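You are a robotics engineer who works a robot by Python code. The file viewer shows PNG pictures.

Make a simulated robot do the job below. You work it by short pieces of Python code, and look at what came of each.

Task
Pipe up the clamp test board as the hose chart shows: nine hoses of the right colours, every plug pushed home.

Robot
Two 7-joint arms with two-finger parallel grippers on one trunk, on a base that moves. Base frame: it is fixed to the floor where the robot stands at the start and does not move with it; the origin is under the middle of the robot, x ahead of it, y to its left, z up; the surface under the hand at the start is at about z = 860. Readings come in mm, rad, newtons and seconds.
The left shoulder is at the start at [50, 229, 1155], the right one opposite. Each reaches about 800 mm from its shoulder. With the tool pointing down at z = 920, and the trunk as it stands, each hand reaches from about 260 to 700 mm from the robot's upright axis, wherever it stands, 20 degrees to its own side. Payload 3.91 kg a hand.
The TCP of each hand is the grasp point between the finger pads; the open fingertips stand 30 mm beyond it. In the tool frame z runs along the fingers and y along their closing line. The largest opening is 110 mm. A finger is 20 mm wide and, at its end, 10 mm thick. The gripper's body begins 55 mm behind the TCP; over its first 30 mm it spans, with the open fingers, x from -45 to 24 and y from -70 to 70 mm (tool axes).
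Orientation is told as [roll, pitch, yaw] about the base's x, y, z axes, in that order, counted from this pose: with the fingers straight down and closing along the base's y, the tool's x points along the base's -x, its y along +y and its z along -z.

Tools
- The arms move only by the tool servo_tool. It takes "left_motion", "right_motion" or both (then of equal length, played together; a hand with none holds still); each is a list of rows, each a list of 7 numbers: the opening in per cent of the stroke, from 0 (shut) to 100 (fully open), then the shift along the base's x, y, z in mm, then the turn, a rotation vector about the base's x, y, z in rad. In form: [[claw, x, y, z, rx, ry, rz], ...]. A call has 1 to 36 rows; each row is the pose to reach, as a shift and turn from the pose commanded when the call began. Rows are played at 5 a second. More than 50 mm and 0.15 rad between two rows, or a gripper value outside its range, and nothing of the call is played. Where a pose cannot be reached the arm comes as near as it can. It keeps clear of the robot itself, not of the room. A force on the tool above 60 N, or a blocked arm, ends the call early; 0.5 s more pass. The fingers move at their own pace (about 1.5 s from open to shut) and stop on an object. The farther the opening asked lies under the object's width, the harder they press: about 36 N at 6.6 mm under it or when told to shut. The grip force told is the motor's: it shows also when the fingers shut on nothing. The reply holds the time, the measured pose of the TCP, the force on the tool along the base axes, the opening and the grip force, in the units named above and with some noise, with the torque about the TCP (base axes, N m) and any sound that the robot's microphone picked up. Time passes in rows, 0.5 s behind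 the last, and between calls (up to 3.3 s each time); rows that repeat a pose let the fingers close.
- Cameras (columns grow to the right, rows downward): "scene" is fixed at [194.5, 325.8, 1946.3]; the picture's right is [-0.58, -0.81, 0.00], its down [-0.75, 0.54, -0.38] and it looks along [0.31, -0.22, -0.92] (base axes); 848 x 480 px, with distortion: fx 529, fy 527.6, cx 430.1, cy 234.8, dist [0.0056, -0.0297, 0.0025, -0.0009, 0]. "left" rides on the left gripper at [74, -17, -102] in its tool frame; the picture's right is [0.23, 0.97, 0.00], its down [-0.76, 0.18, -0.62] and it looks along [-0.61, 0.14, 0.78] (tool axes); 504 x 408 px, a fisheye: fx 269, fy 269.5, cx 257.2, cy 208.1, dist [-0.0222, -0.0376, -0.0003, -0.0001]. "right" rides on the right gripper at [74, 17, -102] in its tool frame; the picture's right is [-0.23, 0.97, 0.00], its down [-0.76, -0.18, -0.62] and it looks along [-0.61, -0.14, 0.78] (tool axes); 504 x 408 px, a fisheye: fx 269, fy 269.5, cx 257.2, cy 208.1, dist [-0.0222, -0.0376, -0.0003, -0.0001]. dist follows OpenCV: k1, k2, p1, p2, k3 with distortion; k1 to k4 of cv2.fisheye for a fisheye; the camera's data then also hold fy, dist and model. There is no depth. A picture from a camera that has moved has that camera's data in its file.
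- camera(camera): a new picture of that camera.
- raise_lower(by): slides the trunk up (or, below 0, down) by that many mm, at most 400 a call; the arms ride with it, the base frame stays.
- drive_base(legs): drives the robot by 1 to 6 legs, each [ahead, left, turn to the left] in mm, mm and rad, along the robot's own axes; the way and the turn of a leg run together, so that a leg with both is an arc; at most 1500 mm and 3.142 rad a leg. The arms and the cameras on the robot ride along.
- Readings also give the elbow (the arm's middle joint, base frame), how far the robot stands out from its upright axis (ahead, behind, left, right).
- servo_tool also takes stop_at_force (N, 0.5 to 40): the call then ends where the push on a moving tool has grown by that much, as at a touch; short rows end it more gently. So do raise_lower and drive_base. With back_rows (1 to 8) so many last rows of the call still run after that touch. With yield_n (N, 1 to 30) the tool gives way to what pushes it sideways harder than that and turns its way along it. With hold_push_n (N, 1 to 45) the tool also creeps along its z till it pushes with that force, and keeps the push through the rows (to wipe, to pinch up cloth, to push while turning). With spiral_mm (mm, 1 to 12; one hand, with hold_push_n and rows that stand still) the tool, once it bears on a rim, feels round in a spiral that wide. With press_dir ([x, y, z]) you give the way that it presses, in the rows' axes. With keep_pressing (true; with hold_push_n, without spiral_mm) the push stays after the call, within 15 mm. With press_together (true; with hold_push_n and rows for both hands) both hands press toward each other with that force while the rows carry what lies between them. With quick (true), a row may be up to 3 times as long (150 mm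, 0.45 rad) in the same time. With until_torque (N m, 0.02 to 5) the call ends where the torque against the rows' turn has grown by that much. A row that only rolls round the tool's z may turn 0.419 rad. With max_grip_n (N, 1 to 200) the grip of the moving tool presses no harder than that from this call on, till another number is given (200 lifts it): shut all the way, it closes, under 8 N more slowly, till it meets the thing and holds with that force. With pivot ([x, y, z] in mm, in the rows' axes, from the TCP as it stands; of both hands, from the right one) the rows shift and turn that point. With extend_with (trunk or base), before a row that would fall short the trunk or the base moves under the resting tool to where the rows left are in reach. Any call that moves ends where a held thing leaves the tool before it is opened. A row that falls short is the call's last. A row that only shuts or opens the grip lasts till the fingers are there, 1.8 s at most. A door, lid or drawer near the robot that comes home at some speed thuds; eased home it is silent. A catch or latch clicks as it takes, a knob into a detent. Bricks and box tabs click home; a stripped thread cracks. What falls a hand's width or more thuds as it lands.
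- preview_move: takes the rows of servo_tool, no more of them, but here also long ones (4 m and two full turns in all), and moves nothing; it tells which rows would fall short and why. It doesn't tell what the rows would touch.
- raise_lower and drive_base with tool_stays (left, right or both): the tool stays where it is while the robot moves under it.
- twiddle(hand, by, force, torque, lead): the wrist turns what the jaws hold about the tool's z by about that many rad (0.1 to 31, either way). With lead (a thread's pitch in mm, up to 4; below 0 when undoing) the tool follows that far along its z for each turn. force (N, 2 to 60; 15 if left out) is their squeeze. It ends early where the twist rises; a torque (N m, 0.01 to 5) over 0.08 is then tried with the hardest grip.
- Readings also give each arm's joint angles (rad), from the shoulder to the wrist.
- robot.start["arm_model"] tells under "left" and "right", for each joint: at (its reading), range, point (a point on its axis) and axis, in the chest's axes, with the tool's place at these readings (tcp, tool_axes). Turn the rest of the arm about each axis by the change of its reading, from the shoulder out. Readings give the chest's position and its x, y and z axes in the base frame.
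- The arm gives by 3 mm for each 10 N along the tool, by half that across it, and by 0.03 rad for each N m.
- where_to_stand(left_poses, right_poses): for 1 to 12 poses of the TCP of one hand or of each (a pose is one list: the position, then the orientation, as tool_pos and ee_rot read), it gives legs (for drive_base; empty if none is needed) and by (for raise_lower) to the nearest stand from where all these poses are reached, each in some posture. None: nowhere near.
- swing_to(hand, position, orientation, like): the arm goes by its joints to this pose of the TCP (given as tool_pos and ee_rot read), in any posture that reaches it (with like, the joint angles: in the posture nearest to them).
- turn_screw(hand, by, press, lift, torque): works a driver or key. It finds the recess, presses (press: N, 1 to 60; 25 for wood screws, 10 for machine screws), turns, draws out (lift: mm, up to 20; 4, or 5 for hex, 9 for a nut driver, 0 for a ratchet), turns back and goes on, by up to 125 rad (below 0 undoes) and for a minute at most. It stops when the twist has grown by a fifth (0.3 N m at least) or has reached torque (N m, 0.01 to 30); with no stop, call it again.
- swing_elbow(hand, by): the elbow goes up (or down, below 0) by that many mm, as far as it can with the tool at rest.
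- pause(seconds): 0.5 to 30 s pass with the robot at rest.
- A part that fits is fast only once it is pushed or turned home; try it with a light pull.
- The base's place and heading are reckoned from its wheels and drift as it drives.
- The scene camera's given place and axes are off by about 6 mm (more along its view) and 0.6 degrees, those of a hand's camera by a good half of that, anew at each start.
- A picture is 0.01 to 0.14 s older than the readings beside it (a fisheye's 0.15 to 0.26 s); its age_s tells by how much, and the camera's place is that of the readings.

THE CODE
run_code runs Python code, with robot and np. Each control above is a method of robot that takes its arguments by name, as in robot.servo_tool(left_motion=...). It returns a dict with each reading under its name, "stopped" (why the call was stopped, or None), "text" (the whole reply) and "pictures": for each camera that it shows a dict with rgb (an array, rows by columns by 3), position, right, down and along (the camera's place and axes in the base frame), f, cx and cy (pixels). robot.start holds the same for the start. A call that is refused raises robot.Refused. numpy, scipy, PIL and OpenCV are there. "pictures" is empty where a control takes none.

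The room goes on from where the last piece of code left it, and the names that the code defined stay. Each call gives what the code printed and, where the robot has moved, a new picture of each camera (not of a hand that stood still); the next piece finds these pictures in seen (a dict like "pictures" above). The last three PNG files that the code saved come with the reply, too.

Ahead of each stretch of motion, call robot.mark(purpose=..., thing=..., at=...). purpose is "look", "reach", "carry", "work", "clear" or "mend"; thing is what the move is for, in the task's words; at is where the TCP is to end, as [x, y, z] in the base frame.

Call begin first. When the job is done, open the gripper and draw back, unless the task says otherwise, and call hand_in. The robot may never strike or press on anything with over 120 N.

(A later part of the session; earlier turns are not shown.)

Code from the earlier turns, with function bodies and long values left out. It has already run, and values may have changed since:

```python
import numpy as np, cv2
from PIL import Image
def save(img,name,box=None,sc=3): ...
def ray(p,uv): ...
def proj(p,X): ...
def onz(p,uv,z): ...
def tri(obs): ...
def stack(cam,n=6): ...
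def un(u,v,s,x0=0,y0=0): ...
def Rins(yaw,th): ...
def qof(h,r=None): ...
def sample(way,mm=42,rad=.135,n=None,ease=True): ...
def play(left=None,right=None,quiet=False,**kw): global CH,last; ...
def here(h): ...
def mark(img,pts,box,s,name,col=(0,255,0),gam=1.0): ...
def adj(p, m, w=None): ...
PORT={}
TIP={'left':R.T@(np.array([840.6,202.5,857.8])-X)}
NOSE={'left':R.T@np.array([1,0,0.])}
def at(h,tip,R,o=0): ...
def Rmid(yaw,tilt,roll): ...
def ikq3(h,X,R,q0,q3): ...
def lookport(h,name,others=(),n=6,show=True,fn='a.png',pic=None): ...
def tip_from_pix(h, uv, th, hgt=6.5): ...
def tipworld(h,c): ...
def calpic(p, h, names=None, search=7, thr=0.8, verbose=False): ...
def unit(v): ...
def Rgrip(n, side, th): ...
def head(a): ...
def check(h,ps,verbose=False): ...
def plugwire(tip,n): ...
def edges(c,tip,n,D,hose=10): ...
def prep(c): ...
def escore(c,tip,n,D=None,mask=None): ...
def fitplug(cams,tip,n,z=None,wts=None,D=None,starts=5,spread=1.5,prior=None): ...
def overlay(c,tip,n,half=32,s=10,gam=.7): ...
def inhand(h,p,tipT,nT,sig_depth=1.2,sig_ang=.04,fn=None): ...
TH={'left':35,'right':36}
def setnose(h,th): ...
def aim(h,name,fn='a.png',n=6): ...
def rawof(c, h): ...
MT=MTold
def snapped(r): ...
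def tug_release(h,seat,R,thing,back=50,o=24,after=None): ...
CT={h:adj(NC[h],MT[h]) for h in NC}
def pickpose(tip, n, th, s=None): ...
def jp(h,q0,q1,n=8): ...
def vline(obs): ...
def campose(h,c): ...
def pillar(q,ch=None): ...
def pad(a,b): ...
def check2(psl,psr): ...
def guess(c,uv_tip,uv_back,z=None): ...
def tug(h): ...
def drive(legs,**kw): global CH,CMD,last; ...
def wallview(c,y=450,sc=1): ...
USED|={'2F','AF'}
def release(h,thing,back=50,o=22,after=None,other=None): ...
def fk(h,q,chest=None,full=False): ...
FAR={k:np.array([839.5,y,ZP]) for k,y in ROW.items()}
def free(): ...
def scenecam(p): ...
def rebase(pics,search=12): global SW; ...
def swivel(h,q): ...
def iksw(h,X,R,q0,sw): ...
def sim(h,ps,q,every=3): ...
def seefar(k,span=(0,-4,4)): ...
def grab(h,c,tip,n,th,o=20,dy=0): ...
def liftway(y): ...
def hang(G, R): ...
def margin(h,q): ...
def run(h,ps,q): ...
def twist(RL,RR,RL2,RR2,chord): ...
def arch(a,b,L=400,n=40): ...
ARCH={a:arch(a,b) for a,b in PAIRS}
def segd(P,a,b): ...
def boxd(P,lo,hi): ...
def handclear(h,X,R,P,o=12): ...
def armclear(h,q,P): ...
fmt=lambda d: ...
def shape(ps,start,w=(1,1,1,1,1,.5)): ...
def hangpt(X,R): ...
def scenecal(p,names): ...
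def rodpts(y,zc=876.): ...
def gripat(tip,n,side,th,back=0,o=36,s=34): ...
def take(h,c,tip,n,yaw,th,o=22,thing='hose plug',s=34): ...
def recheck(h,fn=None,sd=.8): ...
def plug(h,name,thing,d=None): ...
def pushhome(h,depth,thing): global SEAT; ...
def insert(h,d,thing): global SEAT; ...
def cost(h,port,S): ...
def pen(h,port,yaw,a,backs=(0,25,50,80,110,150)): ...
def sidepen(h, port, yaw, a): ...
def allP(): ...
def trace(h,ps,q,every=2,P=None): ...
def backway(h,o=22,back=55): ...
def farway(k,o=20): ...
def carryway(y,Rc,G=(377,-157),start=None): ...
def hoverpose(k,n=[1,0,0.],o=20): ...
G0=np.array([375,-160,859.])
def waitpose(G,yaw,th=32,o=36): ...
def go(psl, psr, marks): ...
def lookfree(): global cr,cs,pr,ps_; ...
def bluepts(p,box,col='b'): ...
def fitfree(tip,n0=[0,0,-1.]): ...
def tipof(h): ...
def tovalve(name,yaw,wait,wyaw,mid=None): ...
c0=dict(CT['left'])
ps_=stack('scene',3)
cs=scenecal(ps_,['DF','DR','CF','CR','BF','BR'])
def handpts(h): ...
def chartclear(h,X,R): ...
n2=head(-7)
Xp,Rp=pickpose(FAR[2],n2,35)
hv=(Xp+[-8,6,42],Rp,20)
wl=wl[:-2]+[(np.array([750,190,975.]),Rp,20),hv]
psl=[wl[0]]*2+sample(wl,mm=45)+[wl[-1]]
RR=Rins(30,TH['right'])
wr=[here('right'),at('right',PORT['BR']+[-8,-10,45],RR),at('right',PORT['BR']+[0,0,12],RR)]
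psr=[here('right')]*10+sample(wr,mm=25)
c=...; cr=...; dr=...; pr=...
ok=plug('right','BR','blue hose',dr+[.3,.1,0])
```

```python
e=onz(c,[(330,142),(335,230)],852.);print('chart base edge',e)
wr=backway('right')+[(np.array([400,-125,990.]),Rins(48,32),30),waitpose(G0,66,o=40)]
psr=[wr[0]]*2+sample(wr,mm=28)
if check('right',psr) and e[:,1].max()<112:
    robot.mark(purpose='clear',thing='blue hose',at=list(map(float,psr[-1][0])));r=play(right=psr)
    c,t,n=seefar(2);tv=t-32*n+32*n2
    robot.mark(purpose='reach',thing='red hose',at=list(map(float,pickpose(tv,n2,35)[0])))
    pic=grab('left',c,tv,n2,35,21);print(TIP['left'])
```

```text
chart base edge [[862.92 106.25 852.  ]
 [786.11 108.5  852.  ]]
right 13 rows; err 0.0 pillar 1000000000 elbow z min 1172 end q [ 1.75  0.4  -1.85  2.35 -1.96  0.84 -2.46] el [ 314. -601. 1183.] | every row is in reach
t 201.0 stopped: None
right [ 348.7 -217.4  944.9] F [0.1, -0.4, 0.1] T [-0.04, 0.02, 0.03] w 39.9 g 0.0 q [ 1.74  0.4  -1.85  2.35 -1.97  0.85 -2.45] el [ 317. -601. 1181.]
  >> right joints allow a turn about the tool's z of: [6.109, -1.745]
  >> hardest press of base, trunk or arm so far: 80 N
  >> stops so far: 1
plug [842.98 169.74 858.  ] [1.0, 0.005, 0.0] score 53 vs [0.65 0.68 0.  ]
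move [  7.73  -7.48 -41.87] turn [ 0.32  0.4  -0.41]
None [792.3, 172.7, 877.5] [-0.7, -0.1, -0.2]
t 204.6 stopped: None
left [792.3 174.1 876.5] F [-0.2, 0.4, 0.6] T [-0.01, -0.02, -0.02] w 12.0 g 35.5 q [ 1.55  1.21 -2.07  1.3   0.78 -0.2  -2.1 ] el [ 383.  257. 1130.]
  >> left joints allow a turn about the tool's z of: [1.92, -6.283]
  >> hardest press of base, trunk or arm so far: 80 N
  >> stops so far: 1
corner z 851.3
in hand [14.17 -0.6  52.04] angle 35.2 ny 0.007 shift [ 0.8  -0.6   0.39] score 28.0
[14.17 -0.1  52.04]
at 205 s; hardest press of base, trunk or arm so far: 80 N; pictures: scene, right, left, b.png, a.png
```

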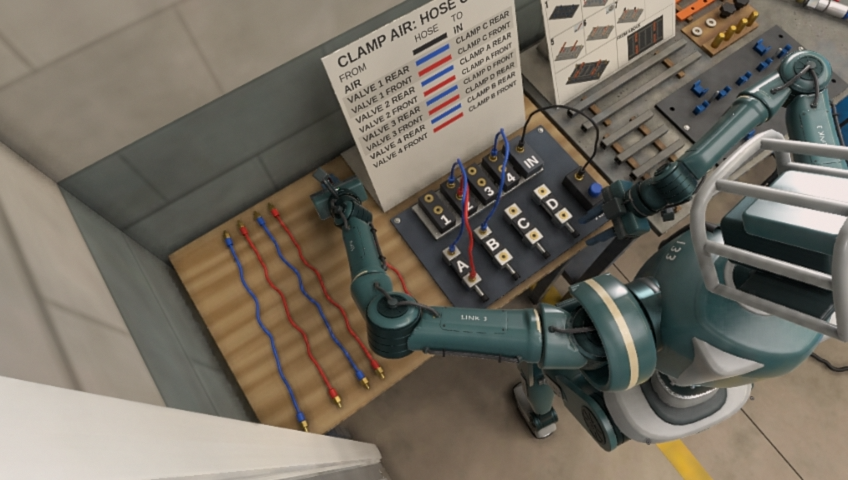

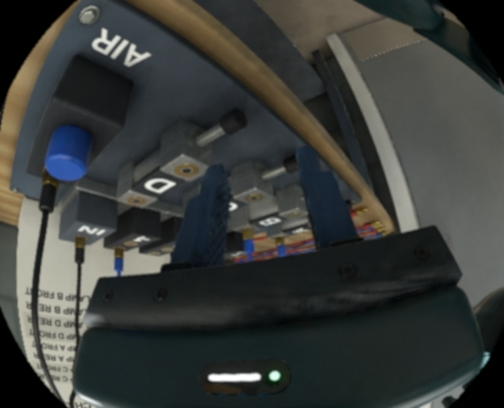

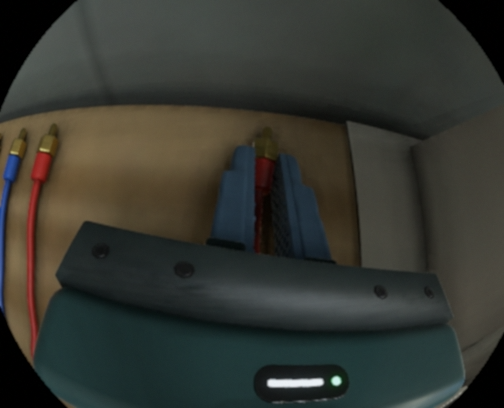

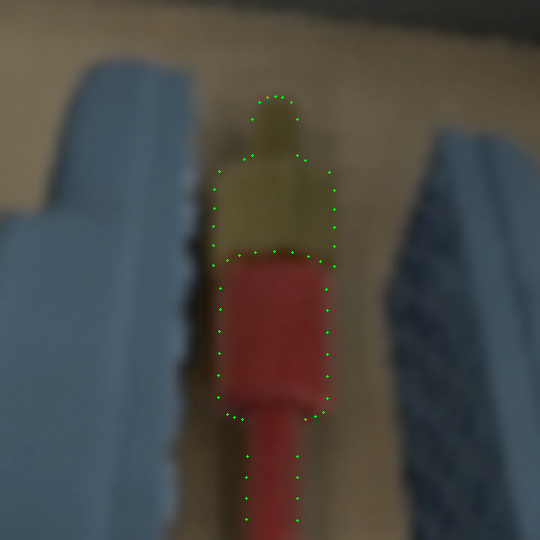

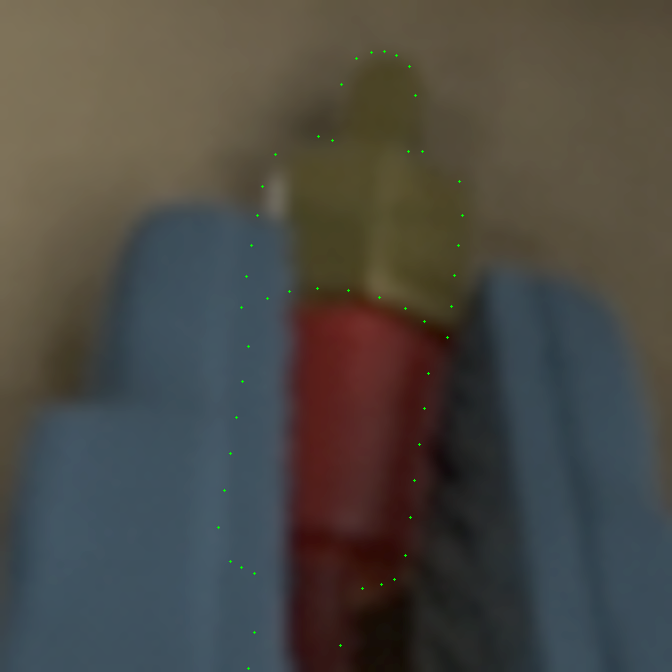

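```python
def hang(G,R):
    # where the held tip must be for the free plug's tip to hang at G
    tail=-R@NOSE['left'];el=np.arcsin(tail[2]);hd=unit([tail[0],tail[1],0]);lat=np.cross(hd,[0,0,1.])
    off=np.interp(np.degrees(el),[0,27,60],[138,143,125])+9;drop=np.interp(np.degrees(el),[0,27,60],[405,373,335])
    return at('left',np.array(G,float)-hd*off+lat*20+[0,0,drop],R)
def carryway(y,Rc,G=(376,-160),start=None):
    R1=Rmid(-55,54,-83);s=start or here('left');up=(s[0]+[-8,3,35],s[1],0);ym=min(max(y,200),300)
    return [s,up,at('left',[778,max(y-5,188),1010],Rmid(-3,56,-158)),at('left',[680,max(ym-15,195),1150],Rmid(-15,56,-118)),hang([435,min(ym-50,200),900],Rmid(-40,55,-90)),hang([370,112,918],R1),hang([347,50,918],R1),hang([354,-62,918],Rc),hang([G[0],G[1],905],Rc),hang([G[0],G[1],851],Rc)]
Rc=Rmid(-90,50,-75);w=carryway(169,Rc);psl=shape(sample(w,mm=47,rad=.14,ease=False),w[0])
print([round(chartclear('left',X,R)) for X,R,o in psl[:12]])
for X,R,o in psl[10:]: print(hangpt(X,R).round(),end=' ')
print();print('tip',psl[-1][0]+psl[-1][1]@TIP['left'])
def lookfree():
    global ps_,pr,cs,cr
    a=robot.camera(camera='right')['pictures']['right'];ps_=stack('scene',3);pr=stack('right',3)
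    cs=scenecal(ps_,[n for n in ('DF','DR','CF','CR','BF','BR') if n not in USED] or ['3R']);cr,_=calpic(pr,'right',free(),verbose=True)
    save(np.hstack([a['rgb'][70:270,180:360],pr['rgb'][70:270,180:360]]),'a.png',None,4)
    save((255*(ps_['rgb']/255.)**.7).astype(np.uint8),'b.png',(525,190,615,280),8)
if check('left',psl):
    robot.mark(purpose='carry',thing='red hose',at=list(map(float,psl[-1][0])))
    r=play(psl+[psl[-1]]);lookfree()
```

```text
[15, 16, 18, 16, 28, 39, 53, 56, 58, 84, 117, 151]
[532. 137. 775.] [505. 139. 812.] [474. 139. 846.] [442. 135. 875.] [413. 124. 896.] [388. 106. 909.] [369.  81. 915.] [355.  52. 918.] [348.  20. 918.] [347. -12. 918.] [350. -45. 917.] [357. -78. 913.] [ 363. -106.  901.] [ 368. -130.  889.] [ 372. -147.  877.] [ 375. -157.  865.] [ 376. -160.  855.] [ 376. -160.  851.] 
tip [ 494.44 -246.02 1209.25]
left 28 rows; err 0.0 pillar 126 elbow z min 1122 end q [ 2.15  0.94 -1.49  1.92  2.28 -1.09 -1.52] el [ 408.  203. 1248.] | every row is in reach
t 210.5 stopped: None
left [ 481.8 -209.6 1245.4] F [-0.3, -0.4, -1.1] T [-0.02, 0.0, 0.02] w 12.0 g 36.0 q [ 2.13  0.94 -1.48  1.92  2.26 -1.09 -1.51] el [ 410.  203. 1249.]
  >> left joints allow a turn about the tool's z of: [1.571, -4.887]
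  >> hardest press of base, trunk or arm so far: 80 N
  >> stops so far: 1
scene shift [0. 0. 0.] 5
cal ['CF', 'DR', 'DF'] [ 0.68  0.55  0.22  0.94 -0.56 -1.04] rms px 0.16
at 211 s; hardest press of base, trunk or arm so far: 80 N; pictures: scene, left, a.png, b.png
```

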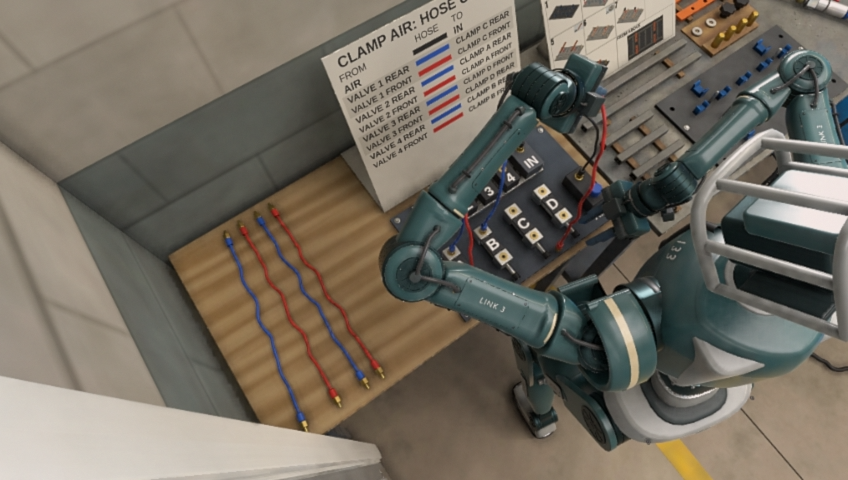

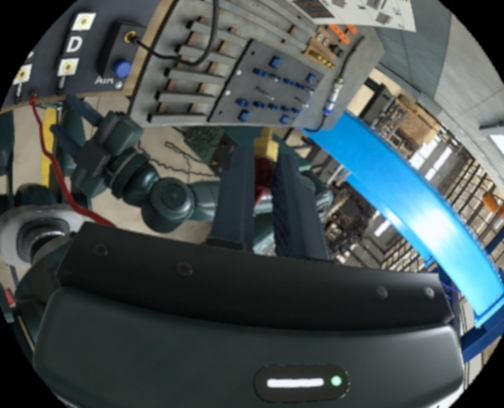

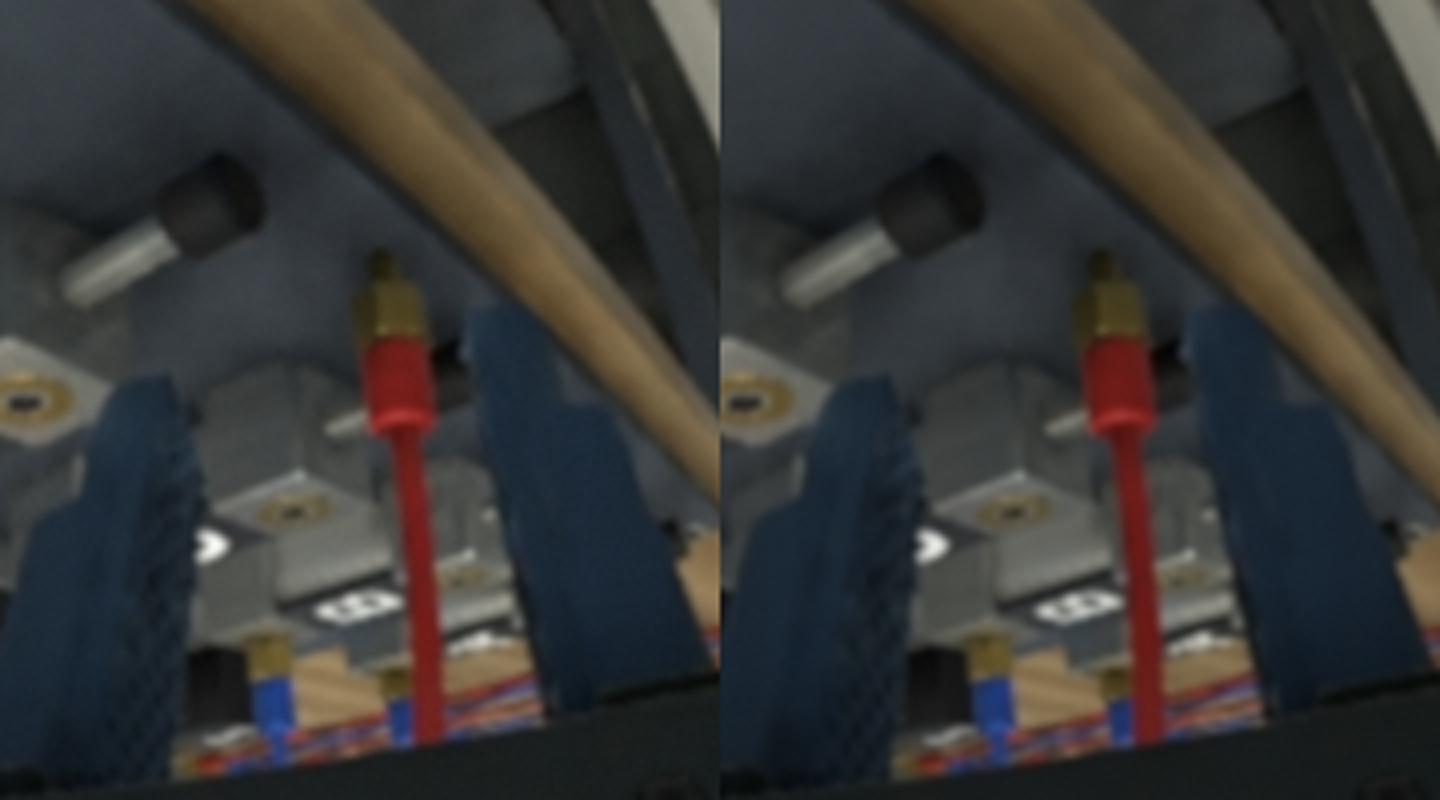

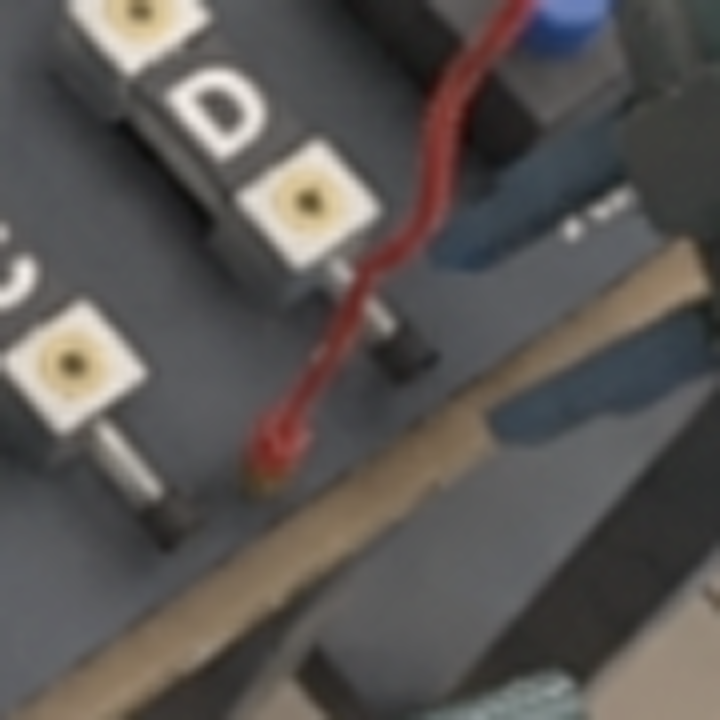

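```python
hexc,e1=tri([(cs,un(264,478,8,525,190)),(cr,un(390,312,4,180,70))]);print(hexc,e1)
t,n=fitfree(hexc-[0,0,17.7])
```

```text
[ 368.18 -151.05  874.29] [1.3, 1.3]
plug [ 368.03 -153.28  861.03] [-0.056, -0.017, -0.998] score 107
at 211 s; hardest press of base, trunk or arm so far: 80 N; pictures: a.png
```

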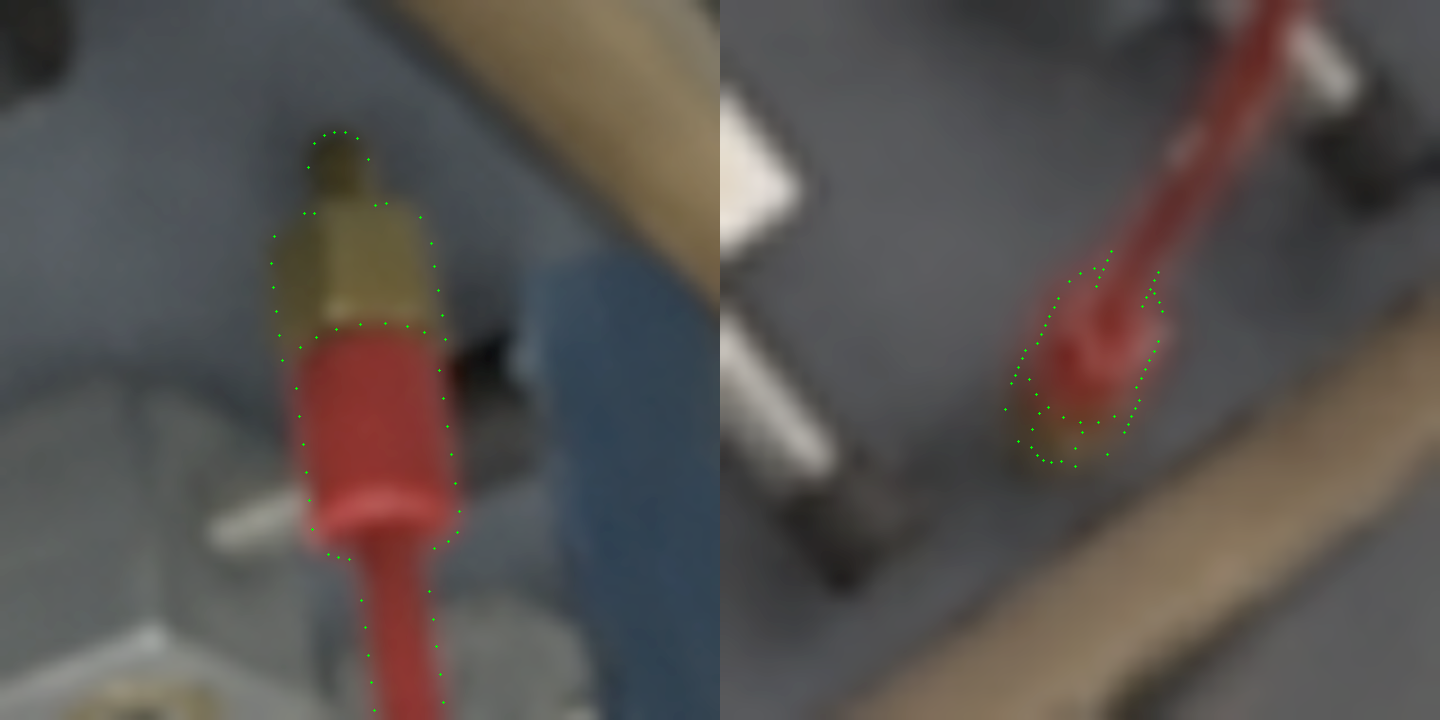

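```python
tp=t+unit(t-cr['position'])*1.2
pic=take('right',cr,tp,unit([-.04,-.015,-1]),70,32,25,'red hose',s=35)
im=cv2.resize(ps_['rgb'],None,fx=4,fy=4,interpolation=cv2.INTER_CUBIC)
im=cv2.resize(seen['scene']['rgb'],None,fx=4,fy=4,interpolation=cv2.INTER_CUBIC)
def drawarch(p,fn,box=(400,90,640,320),s=4):
    im=mark(p['rgb'],[[np.nan,np.nan]],box,s,None)
    for a in ARCH:
        if a in USED:
            for u,v in (proj(cs,ARCH[a])-box[:2]+.5)*s-.5: cv2.circle(im,(int(u),int(v)),2,(0,255,0),-1)
    Image.fromarray(im).save(fn)
drawarch(ps_,'b.png')
psl,psr=tovalve('4F',-14,[410,-228,945],55,mid=[at('left',PORT['4F']+[-22,-12,190],Rmid(-35,38,-18)),at('left',PORT['4F']+[-8,-3,80],Rins(-14,35))]);trace('left',psl,qof('left'),2);trace('right',psr,qof('right'),4)
check('left',psl)&check('right',psr)&check2(psl,psr)
```

```text
move [ 17.1   54.2  -31.35] turn [-0.75  2.45  4.36]
None [364.9, -164.7, 912.9] [-1.0, 0.1, 0.2]
t 214.7 stopped: None
right [ 364.9 -164.7  912.9] F [-0.5, -0.1, -0.9] T [0.0, 0.0, -0.01] w 11.9 g 36.4 q [ 1.66  0.19 -1.87  2.14 -1.92  0.81 -2.54] el [ 350. -545. 1163.]
  >> right joints allow a turn about the tool's z of: [6.283, -1.745]
  >> hardest press of base, trunk or arm so far: 80 N
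  >> stops so far: 1
in hand [16.56  0.69 51.4 ] angle 31.4 ny -0.005 shift [-0.99  0.69 -0.28] score 33.2
  0 [ 484. -206. 1245.] [ 2.15  0.96 -1.49  1.94  2.25 -1.07 -1.43] e0 m0.57 dq0.08 el [ 406.  208. 1248.] fing 130
  2 [ 494. -197. 1241.] [ 2.21  1.   -1.56  2.    2.15 -1.02 -1.12] e0 m0.51 dq0.16 el [ 395.  219. 1251.] fing 128
  4 [ 504. -189. 1232.] [ 2.27  1.02 -1.63  2.06  2.02 -0.99 -0.79] e0 m0.46 dq0.17 el [ 386.  226. 1255.] fing 122
  6 [ 513. -182. 1219.] [ 2.32  1.02 -1.7   2.11  1.9  -0.99 -0.45] e0 m0.41 dq0.17 el [ 381.  228. 1261.] fing 112
  8 [ 521. -176. 1202.] [ 2.36  1.   -1.76  2.14  1.78 -1.02 -0.11] e0 m0.37 dq0.17 el [ 380.  224. 1268.] fing 101
  10 [ 530. -171. 1182.] [ 2.38  0.97 -1.82  2.16  1.69 -1.07  0.21] e0 m0.35 dq0.16 el [ 383.  216. 1276.] fing 86
  12 [ 537. -167. 1160.] [ 2.38  0.91 -1.88  2.16  1.63 -1.13  0.51] e0 m0.35 dq0.15 el [ 389.  204. 1284.] fing 68
  14 [ 545. -165. 1133.] [ 2.36  0.86 -1.93  2.17  1.55 -1.16  0.84] e0 m0.34 dq0.18 el [ 397.  191. 1288.] fing 41
  16 [ 551. -163. 1090.] [ 2.29  0.81 -1.99  2.2   1.41 -1.18  1.21] e0 m0.31 dq0.19 el [ 412.  174. 1284.] fing 19
  18 [ 559. -161. 1029.] [ 2.16  0.75 -2.07  2.21  1.24 -1.19  1.55] e0 m0.30 dq0.15 el [ 435.  155. 1266.] body -3
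  20 [ 565. -158.  973.] [ 2.04  0.74 -2.14  2.2   1.05 -1.14  1.64] e0 m0.31 dq0.05 el [ 450.  148. 1239.] body 8
  0 [ 366. -165.  921.] [ 1.68  0.2  -1.85  2.15 -1.89  0.82 -2.55] e0 m0.37 dq0.03 el [ 349. -546. 1167.] body 77
  4 [ 369. -166.  973.] [ 1.78  0.22 -1.75  2.17 -1.74  0.87 -2.56] e0 m0.35 dq0.04 el [ 341. -552. 1200.] body 78
  8 [ 389. -208.  995.] [ 1.83  0.36 -1.73  2.22 -1.74  0.91 -2.47] e0 m0.29 dq0.04 el [ 318. -587. 1214.] body 51
  11 [ 403. -238.  998.] [ 1.84  0.45 -1.75  2.24 -1.75  0.92 -2.48] e0 m0.27 dq0.01 el [ 301. -612. 1214.] body 29
left 21 rows; err 0.0 pillar 227 elbow z min 1239 end q [ 2.04  0.74 -2.14  2.2   1.05 -1.14  1.64] el [ 450.  148. 1239.] | every row is in reach
right 12 rows; err 0.0 pillar 1000000000 elbow z min 1167 end q [ 1.84  0.45 -1.75  2.24 -1.75  0.92 -2.48] el [ 301. -612. 1214.] | every row is in reach
21 every row is in reach
at 220 s; hardest press of base, trunk or arm so far: 80 N; pictures: scene, right, a.png, b.png
```

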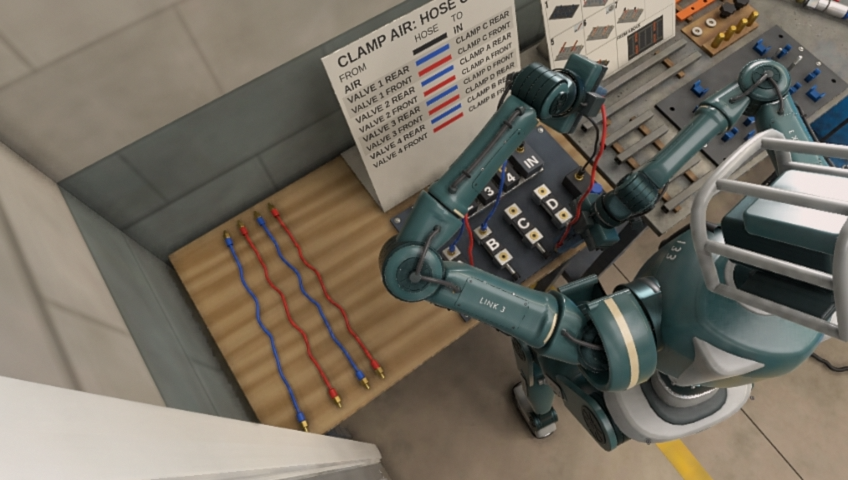

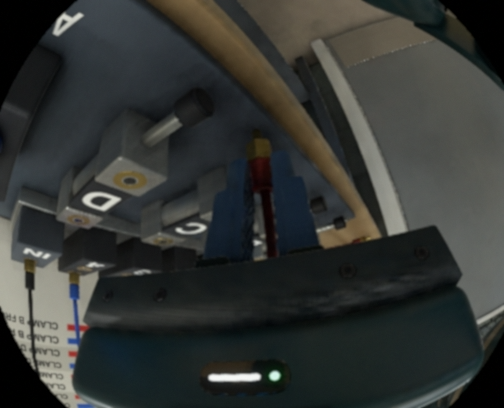

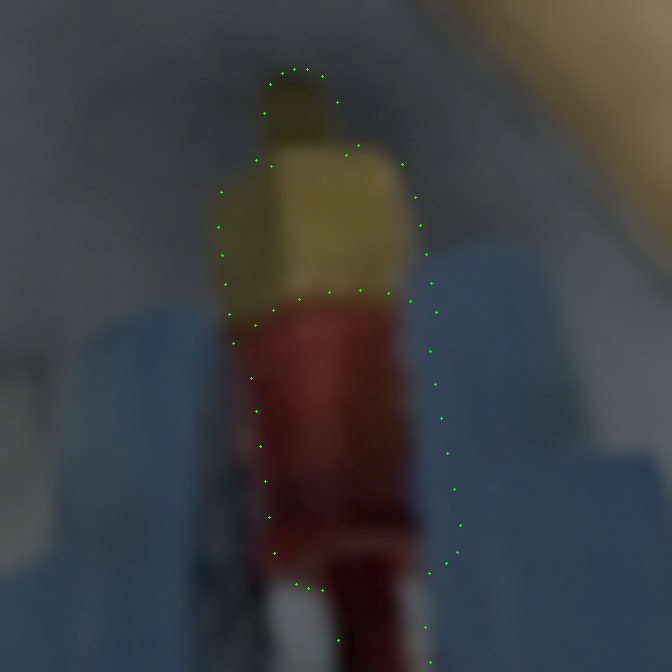

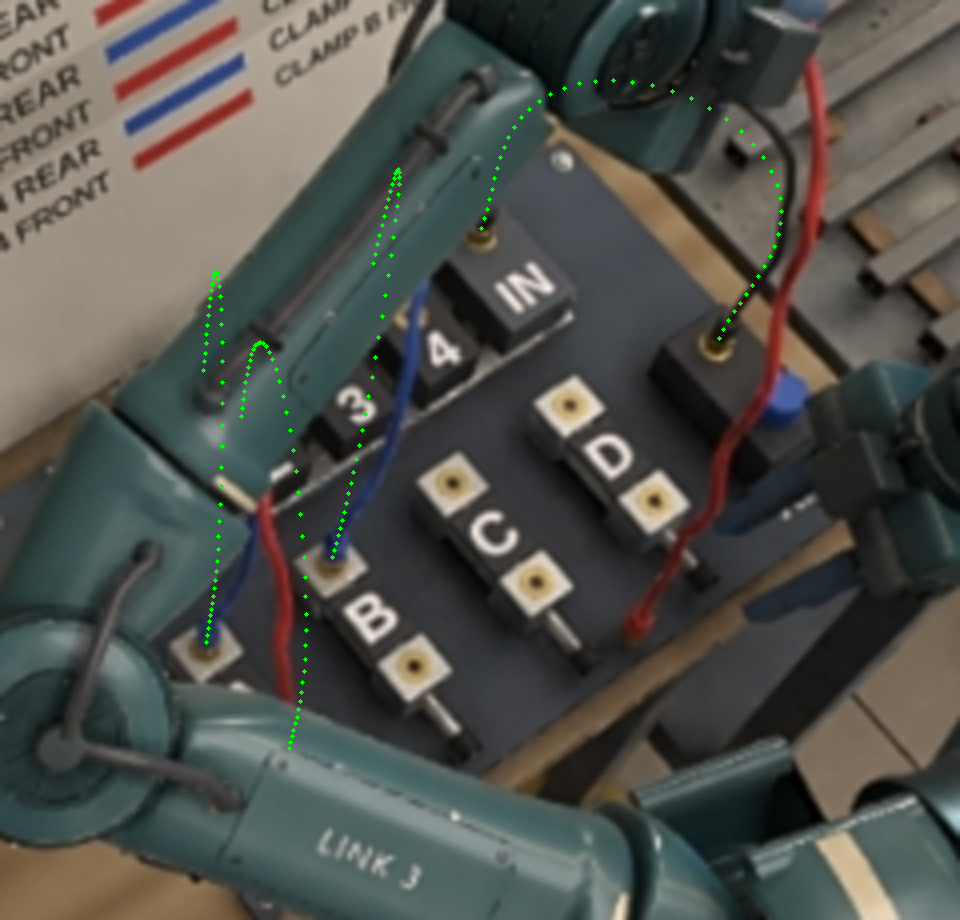

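```python
A0={a:ARCH[a].copy() for a in ARCH}
def lean(a,mm,skew=0):
    P=A0[a];u=unit(np.r_[(P[-1]-P[0])[:2],0]);lft=np.cross([0,0,1.],u);hh=np.clip((P[:,2]-935)/(P[:,2].max()-935),0,1);s=np.linspace(-1,1,len(P))
    ARCH[a]=P+lft*(hh**1.3*(mm+skew*s))[:,None]
lean('4R',14,14);lean('2R',17,12);lean('2F',-3,-10)
drawarch(P_ if 'P_' in globals() and isinstance(P_,dict) else ps_,'b.png')
P=allP();best=[]
for yw in (-14,-6,2):
  for dy in (0,-12,-24):
    for dx in (0,-30,-55):
        RL=Rins(yw,35);w=[here('left'),at('left',PORT['4F']+[-22+dx,-12+dy,190],Rmid(yw-18,38,-15)),at('left',PORT['4F']+[-8+dx*.5,dy*.7,80],RL),at('left',PORT['4F']+[0,0,12],RL),at('left',PORT['4F']-[0,0,12],RL)]
        cl=min(min(handclear('left',X,R,P).values()) for X,R,o in sample(w,mm=20))-3;best.append((round(cl),yw,dy,dx))
print(sorted(best,reverse=True)[:12])
```

```text
[(-5, 2, -24, -55), (-6, 2, 0, -55), (-6, 2, -12, -55), (-7, 2, -24, -30), (-8, 2, -12, -30), (-9, 2, 0, -30), (-9, 2, -12, 0), (-9, 2, -24, 0), (-9, -6, -24, -30), (-9, -6, -24, -55), (-12, 2, 0, 0), (-12, -6, 0, -55)]
at 220 s; hardest press of base, trunk or arm so far: 80 N; pictures: b.png
```

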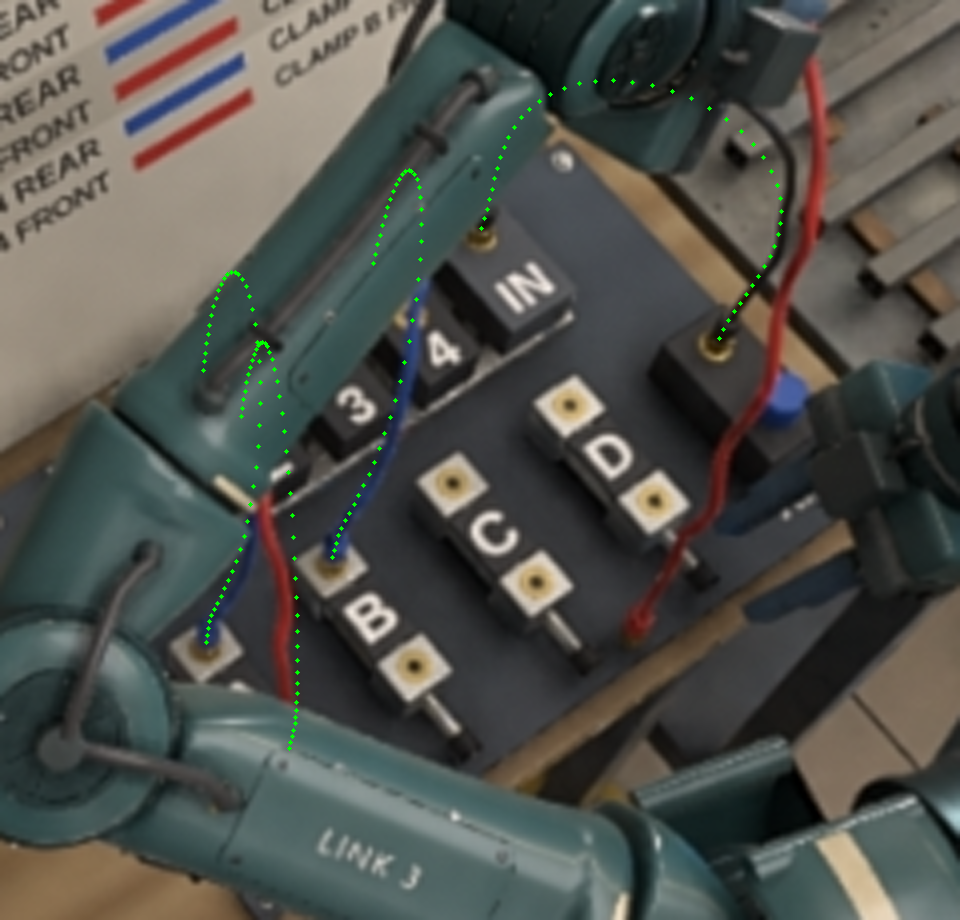

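```python
RL=Rins(-4,35)
psl,psr=tovalve('4F',-4,[403,-232,945],55,mid=[at('left',PORT['4F']+[-62,-32,190],Rmid(-22,38,-15)),at('left',PORT['4F']+[-30,-14,80],RL)])
q=trace('left',psl,qof('left'),4)
if check('left',psl)&check('right',psr)&check2(psl+[at('left',PORT['4F']-[0,0,24],RL)],psr):
    robot.mark(purpose='carry',thing='red hose',at=list(map(float,psl[-1][0])))
    r=play(psl+[psl[-1]],psr);tl,nl,i1=recheck('left');dl,pl,cl=aim('left','4F','a.png')
```

```text
0 [ 481. -209. 1245.] [ 2.15  0.95 -1.49  1.95  2.24 -1.06 -1.42] e0 m0.56 dq0.09 el [ 407.  207. 1249.] fing 130
  4 [ 482. -207. 1237.] [ 2.31  0.99 -1.63  2.12  1.98 -0.94 -0.7 ] e0 m0.40 dq0.19 el [ 386.  219. 1266.] fing 123
  8 [ 486. -202. 1215.] [ 2.43  0.93 -1.75  2.22  1.71 -0.99  0.06] e0 m0.29 dq0.18 el [ 378.  210. 1291.] fing 106
  12 [ 493. -196. 1183.] [ 2.48  0.81 -1.84  2.25  1.6  -1.14  0.7 ] e0 m0.26 dq0.15 el [ 381.  182. 1317.] fing 82
  16 [ 503. -188. 1139.] [ 2.46  0.68 -1.93  2.23  1.59 -1.26  1.25] e0 m0.29 dq0.15 el [ 393.  147. 1332.] fing 52
  20 [ 542. -172. 1022.] [ 2.22  0.59 -2.13  2.21  1.28 -1.24  1.83] e0 m0.30 dq0.10 el [ 439.  113. 1294.] body 1
  22 [ 565. -161.  973.] [ 2.11  0.61 -2.22  2.17  1.12 -1.17  1.86] e0 m0.34 dq0.04 el [ 453.  114. 1266.] body 8
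left 23 rows; err 0.0 pillar 235 elbow z min 1249 end q [ 2.11  0.61 -2.22  2.17  1.12 -1.17  1.86] el [ 453.  114. 1266.] | every row is in reach
right 12 rows; err 0.0 pillar 1000000000 elbow z min 1167 end q [ 1.85  0.47 -1.75  2.27 -1.75  0.92 -2.46] el [ 297. -616. 1214.] | every row is in reach
24 every row is in reach
t 228.5 stopped: None
left [ 565.5 -162.4  972.9] F [-0.2, 1.2, -0.5] T [0.03, 0.03, 0.0] w 12.0 g 36.2 q [ 2.12  0.6  -2.23  2.16  1.12 -1.15  1.86] el [ 453.  114. 1268.]
right [ 395.2 -241.4  997.5] F [0.3, -0.8, -0.2] T [0.0, 0.01, 0.0] w 11.9 g 35.6 q [ 1.85  0.46 -1.75  2.27 -1.75  0.92 -2.46] el [ 298. -614. 1214.]
  >> left joints allow a turn about the tool's z of: [5.061, -1.222]
  >> right joints allow a turn about the tool's z of: [5.585, -0.524]
  >> hardest press of base, trunk or arm so far: 80 N
  >> stops so far: 1
in hand [14.59 -0.48 51.78] angle 35.5 ny 0.012 shift [ 0.42 -0.38 -0.25] score 34.4
cal ['1F', '3R', '3F', '4F'] [-0.09 -1.89  0.83  1.69 -0.44 -2.41] rms px 0.11
port-tip [ -0.03   3.18 -13.42] score 0.97 model [ -0.16   3.18 -13.42] nose [-0.002, -0.005, -1.0] cam-CMD [ 0.32 -0.84  0.55]
at 229 s; hardest press of base, trunk or arm so far: 80 N; pictures: scene, right, left, a.png
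```

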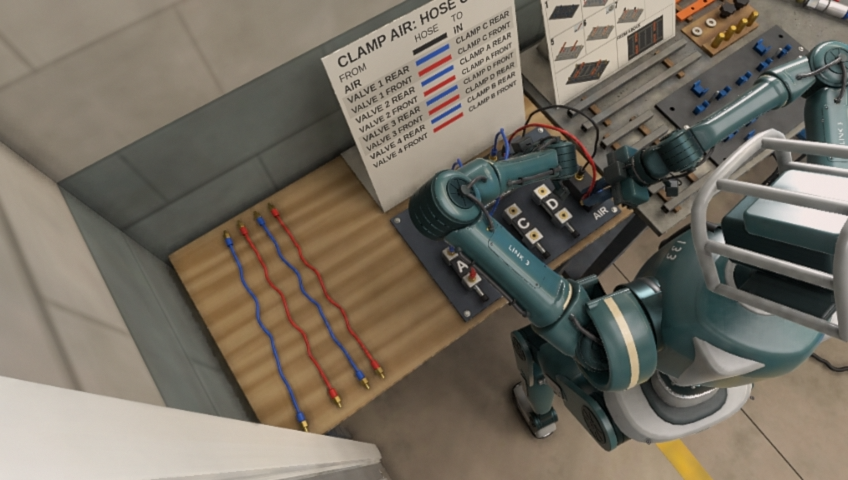

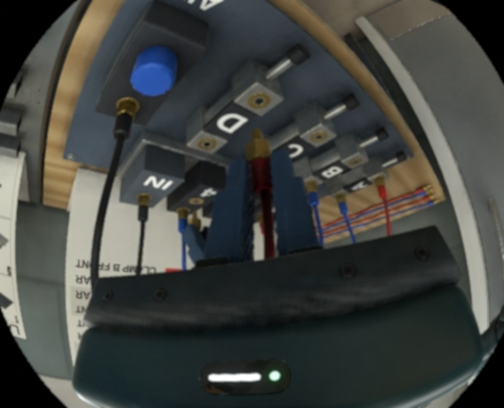

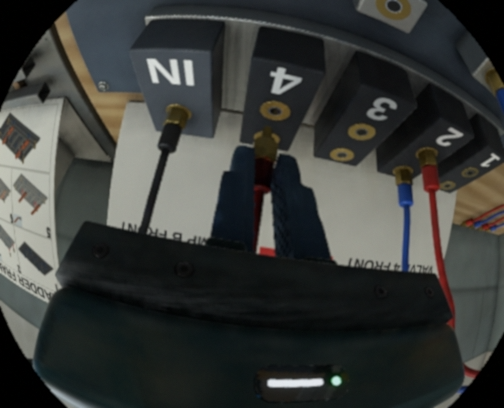

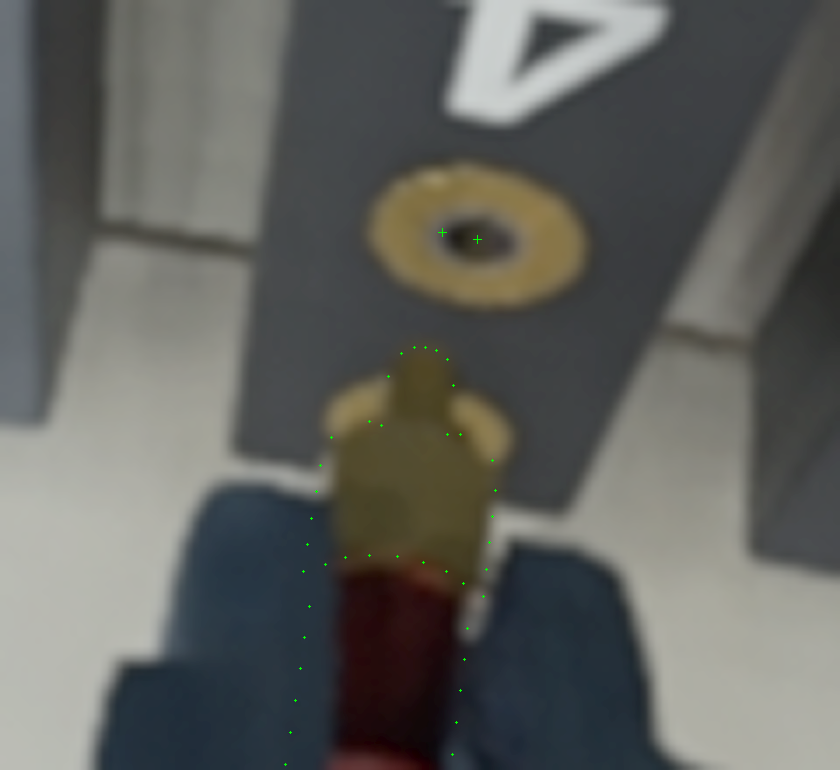

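```python
ok=plug('left','4F','red hose',dl);print('4F',ok)
```

```text
depth 4.5 [-0.8 -0.8  5.5] None
t 231.1 stopped: None
left [ 564.3 -160.1  948.4] F [-3.5, 3.7, 25.2] T [0.01, -0.39, 0.11] w 12.1 g 36.0 q [ 2.    0.62 -2.2   2.17  0.98 -1.2   1.91] el [ 464.  113. 1240.]
  >> left joints allow a turn about the tool's z of: [5.061, -2.618]
  >> heard: snap
  >> hardest press of base, trunk or arm so far: 80 N
  >> stops so far: 1
depth 11.1 snap True
t 232.0 stopped: None
left [ 564.6 -159.5  949.2] F [3.0, -3.0, -8.4] T [-0.09, -0.03, -0.07] w 12.0 g 36.0 q [ 2.01  0.64 -2.19  2.17  1.03 -1.19  1.87] el [ 457.  119. 1240.]
  >> left joints allow a turn about the tool's z of: [5.061, -1.222]
  >> hardest press of base, trunk or arm so far: 80 N
  >> stops so far: 1
pull -8.4 N
4F True
at 232 s; hardest press of base, trunk or arm so far: 80 N; pictures: scene, left
```

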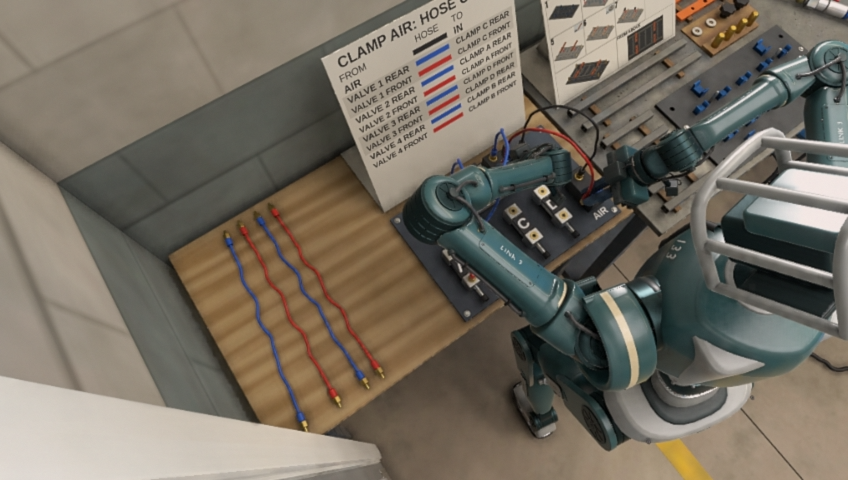

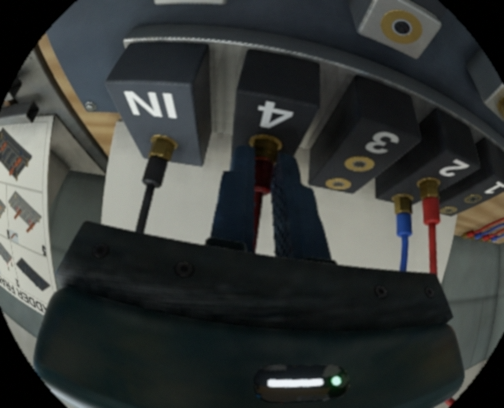

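```python
wl=backway('left')+[(np.array([500,-165,1090.]),Rins(-6,37),22),(np.array([505,-70,1190.]),Rmid(-12,42,-15),22),(np.array([575,150,1185.]),Rmid(-8,48,-60),20),(np.array([680,310,1075.]),Rmid(0,54,-130),20),hoverpose(7)]
psl=[wl[0]]*2+sample(wl,mm=47)+[wl[-1]];q=trace('left',psl,qof('left'),3,np.vstack([ARCH[a] for a in ('2R','2F','4R','IN')]))
print('max y',max((X+handpts('left')@R.T)[:,1].max() for X,R,o in psl))
RR=Rins(34,TH['right']);wr=[here('right'),at('right',PORT['BF']+[-12,-25,48],RR),at('right',PORT['BF']+[0,0,12],RR)]
psr=[here('right')]*10+sample(wr,mm=28);trace('right',psr[10:],qof('right'),3,np.vstack([ARCH[a] for a in ('2R','2F','4R','IN')]))
ok=check('left',psl)&check('right',psr+[at('right',PORT['BF']-[0,0,24],RR)])&check2(psl,psr)
if ok:
    r=go(psl,psr,[(0,'clear','red hose','left'),(10,'carry','red hose','right')])
    tr,nr,i2=recheck('right','c.png');dr,pr,cr=aim('right','BF','a.png');c,t,n=seefar(7)
```

```text
0 [ 564. -158.  950.] [ 2.01  0.63 -2.2   2.18  1.02 -1.2   1.89] e0 m0.34 dq0.01 el [ 463.  118. 1242.] fing 26
  3 [ 525. -156. 1010.] [ 2.17  0.66 -2.1   2.31  1.2  -1.3   1.88] e0 m0.20 dq0.12 el [ 443.  130. 1277.] body -4
  6 [ 501. -146. 1136.] [ 2.43  0.77 -1.89  2.31  1.54 -1.42  1.53] e0 m0.20 dq0.22 el [ 394.  169. 1317.] fing 37
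  9 [ 510.  -39. 1190.] [ 2.57  1.21 -1.84  2.35  1.59 -1.54  0.8 ] e0 m0.17 dq0.24 el [ 333.  271. 1248.] fing 76
  12 [ 548.   87. 1188.] [ 2.59  1.6  -1.85  2.24  1.46 -1.59 -0.07] e0 m0.27 dq0.30 el [ 279.  314. 1148.] fing 101
  15 [ 589.  178. 1181.] [ 2.57  1.74 -1.85  2.03  1.38 -1.51 -0.8 ] e0 m0.40 dq0.21 el [ 256.  319. 1112.] body 151
  18 [ 623.  243. 1150.] [ 2.52  1.8  -1.9   1.87  1.31 -1.36 -1.38] e0 m0.45 dq0.19 el [ 244.  320. 1096.] body 199
  21 [ 659.  292. 1103.] [ 2.46  1.82 -2.    1.71  1.28 -1.12 -1.89] e0 m0.51 dq0.16 el [ 237.  320. 1090.] up 210
  24 [ 699.  322. 1050.] [ 2.39  1.75 -2.17  1.52  1.36 -0.83 -2.37] e0 m0.39 dq0.16 el [ 250.  320. 1105.] up 209
  27 [745. 344. 982.] [ 2.2   1.53 -2.4   1.23  1.76 -0.44 -2.96] e0 m0.04 dq0.24 el [ 296.  308. 1145.] up 200
  28 [762. 349. 956.] [ 0.81  1.46 -0.96  1.16  1.58 -0.44 -3.  ] e9 m0.00 dq1.44 el [ 311.  301. 1115.] up 190
  29 [779. 352. 929.] [ 1.33  1.41 -1.66  1.09  1.57 -0.29 -3.  ] e19 m0.00 dq0.70 el [ 333.  291. 1123.] up 181
  30 [785. 353. 919.] [ 1.42  1.37 -1.81  1.06  1.57 -0.24 -3.  ] e22 m0.00 dq0.15 el [ 342.  286. 1125.] up 177
  31 [785. 353. 919.] [ 1.42  1.37 -1.81  1.06  1.57 -0.24 -3.  ] e22 m0.00 dq0.00 el [ 342.  286. 1125.] up 177
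max y 415.8977597165351
  0 [ 396. -226.  997.] [ 1.85  0.4  -1.75  2.26 -1.79  0.93 -2.37] e0 m0.26 dq0.09 el [ 310. -599. 1219.] body 41
  3 [ 396. -142.  997.] [ 1.85  0.07 -1.7   2.11 -1.89  1.05 -2.  ] e0 m0.41 dq0.11 el [ 353. -504. 1226.] body 97
  6 [399. -61. 991.] [ 1.86 -0.26 -1.68  1.86 -1.91  1.17 -1.75] e0 m0.14 dq0.10 el [ 364. -405. 1223.] fing 61
  8 [409. -44. 959.] [ 1.8  -0.32 -1.75  1.77 -1.96  1.12 -1.75] e0 m0.08 dq0.02 el [ 367. -385. 1204.] fing 49
left 32 rows; err 22.5 pillar 127 elbow z min 1090 end q [ 1.42  1.37 -1.81  1.06  1.57 -0.24 -3.  ] el [ 342.  286. 1125.] | left hand would fall short: row 29, 30, 31, 32 (row 29: joint 7 at its end (1 is at the shoulder); short by 21.0 mm and 0.087 rad; another posture of the arm reaches the last pose; with extend_with the robot looks for a place from which the rows are in reach)
right 20 rows; err 0.0 pillar 1000000000 elbow z min 1185 end q [ 1.74 -0.35 -1.84  1.75 -2.04  1.08 -1.7 ] el [ 369. -379. 1185.] | every row is in reach
32 left hand would fall short: row 29, 30, 31, 32 (row 29: joint 7 at its end (1 is at the shoulder); short by 21.0 mm and 0.087 rad; another posture of the arm reaches the last pose; with extend_with the robot looks for a place from which the rows are in reach)
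at 232 s; hardest press of base, trunk or arm so far: 80 N; pictures: scene
```

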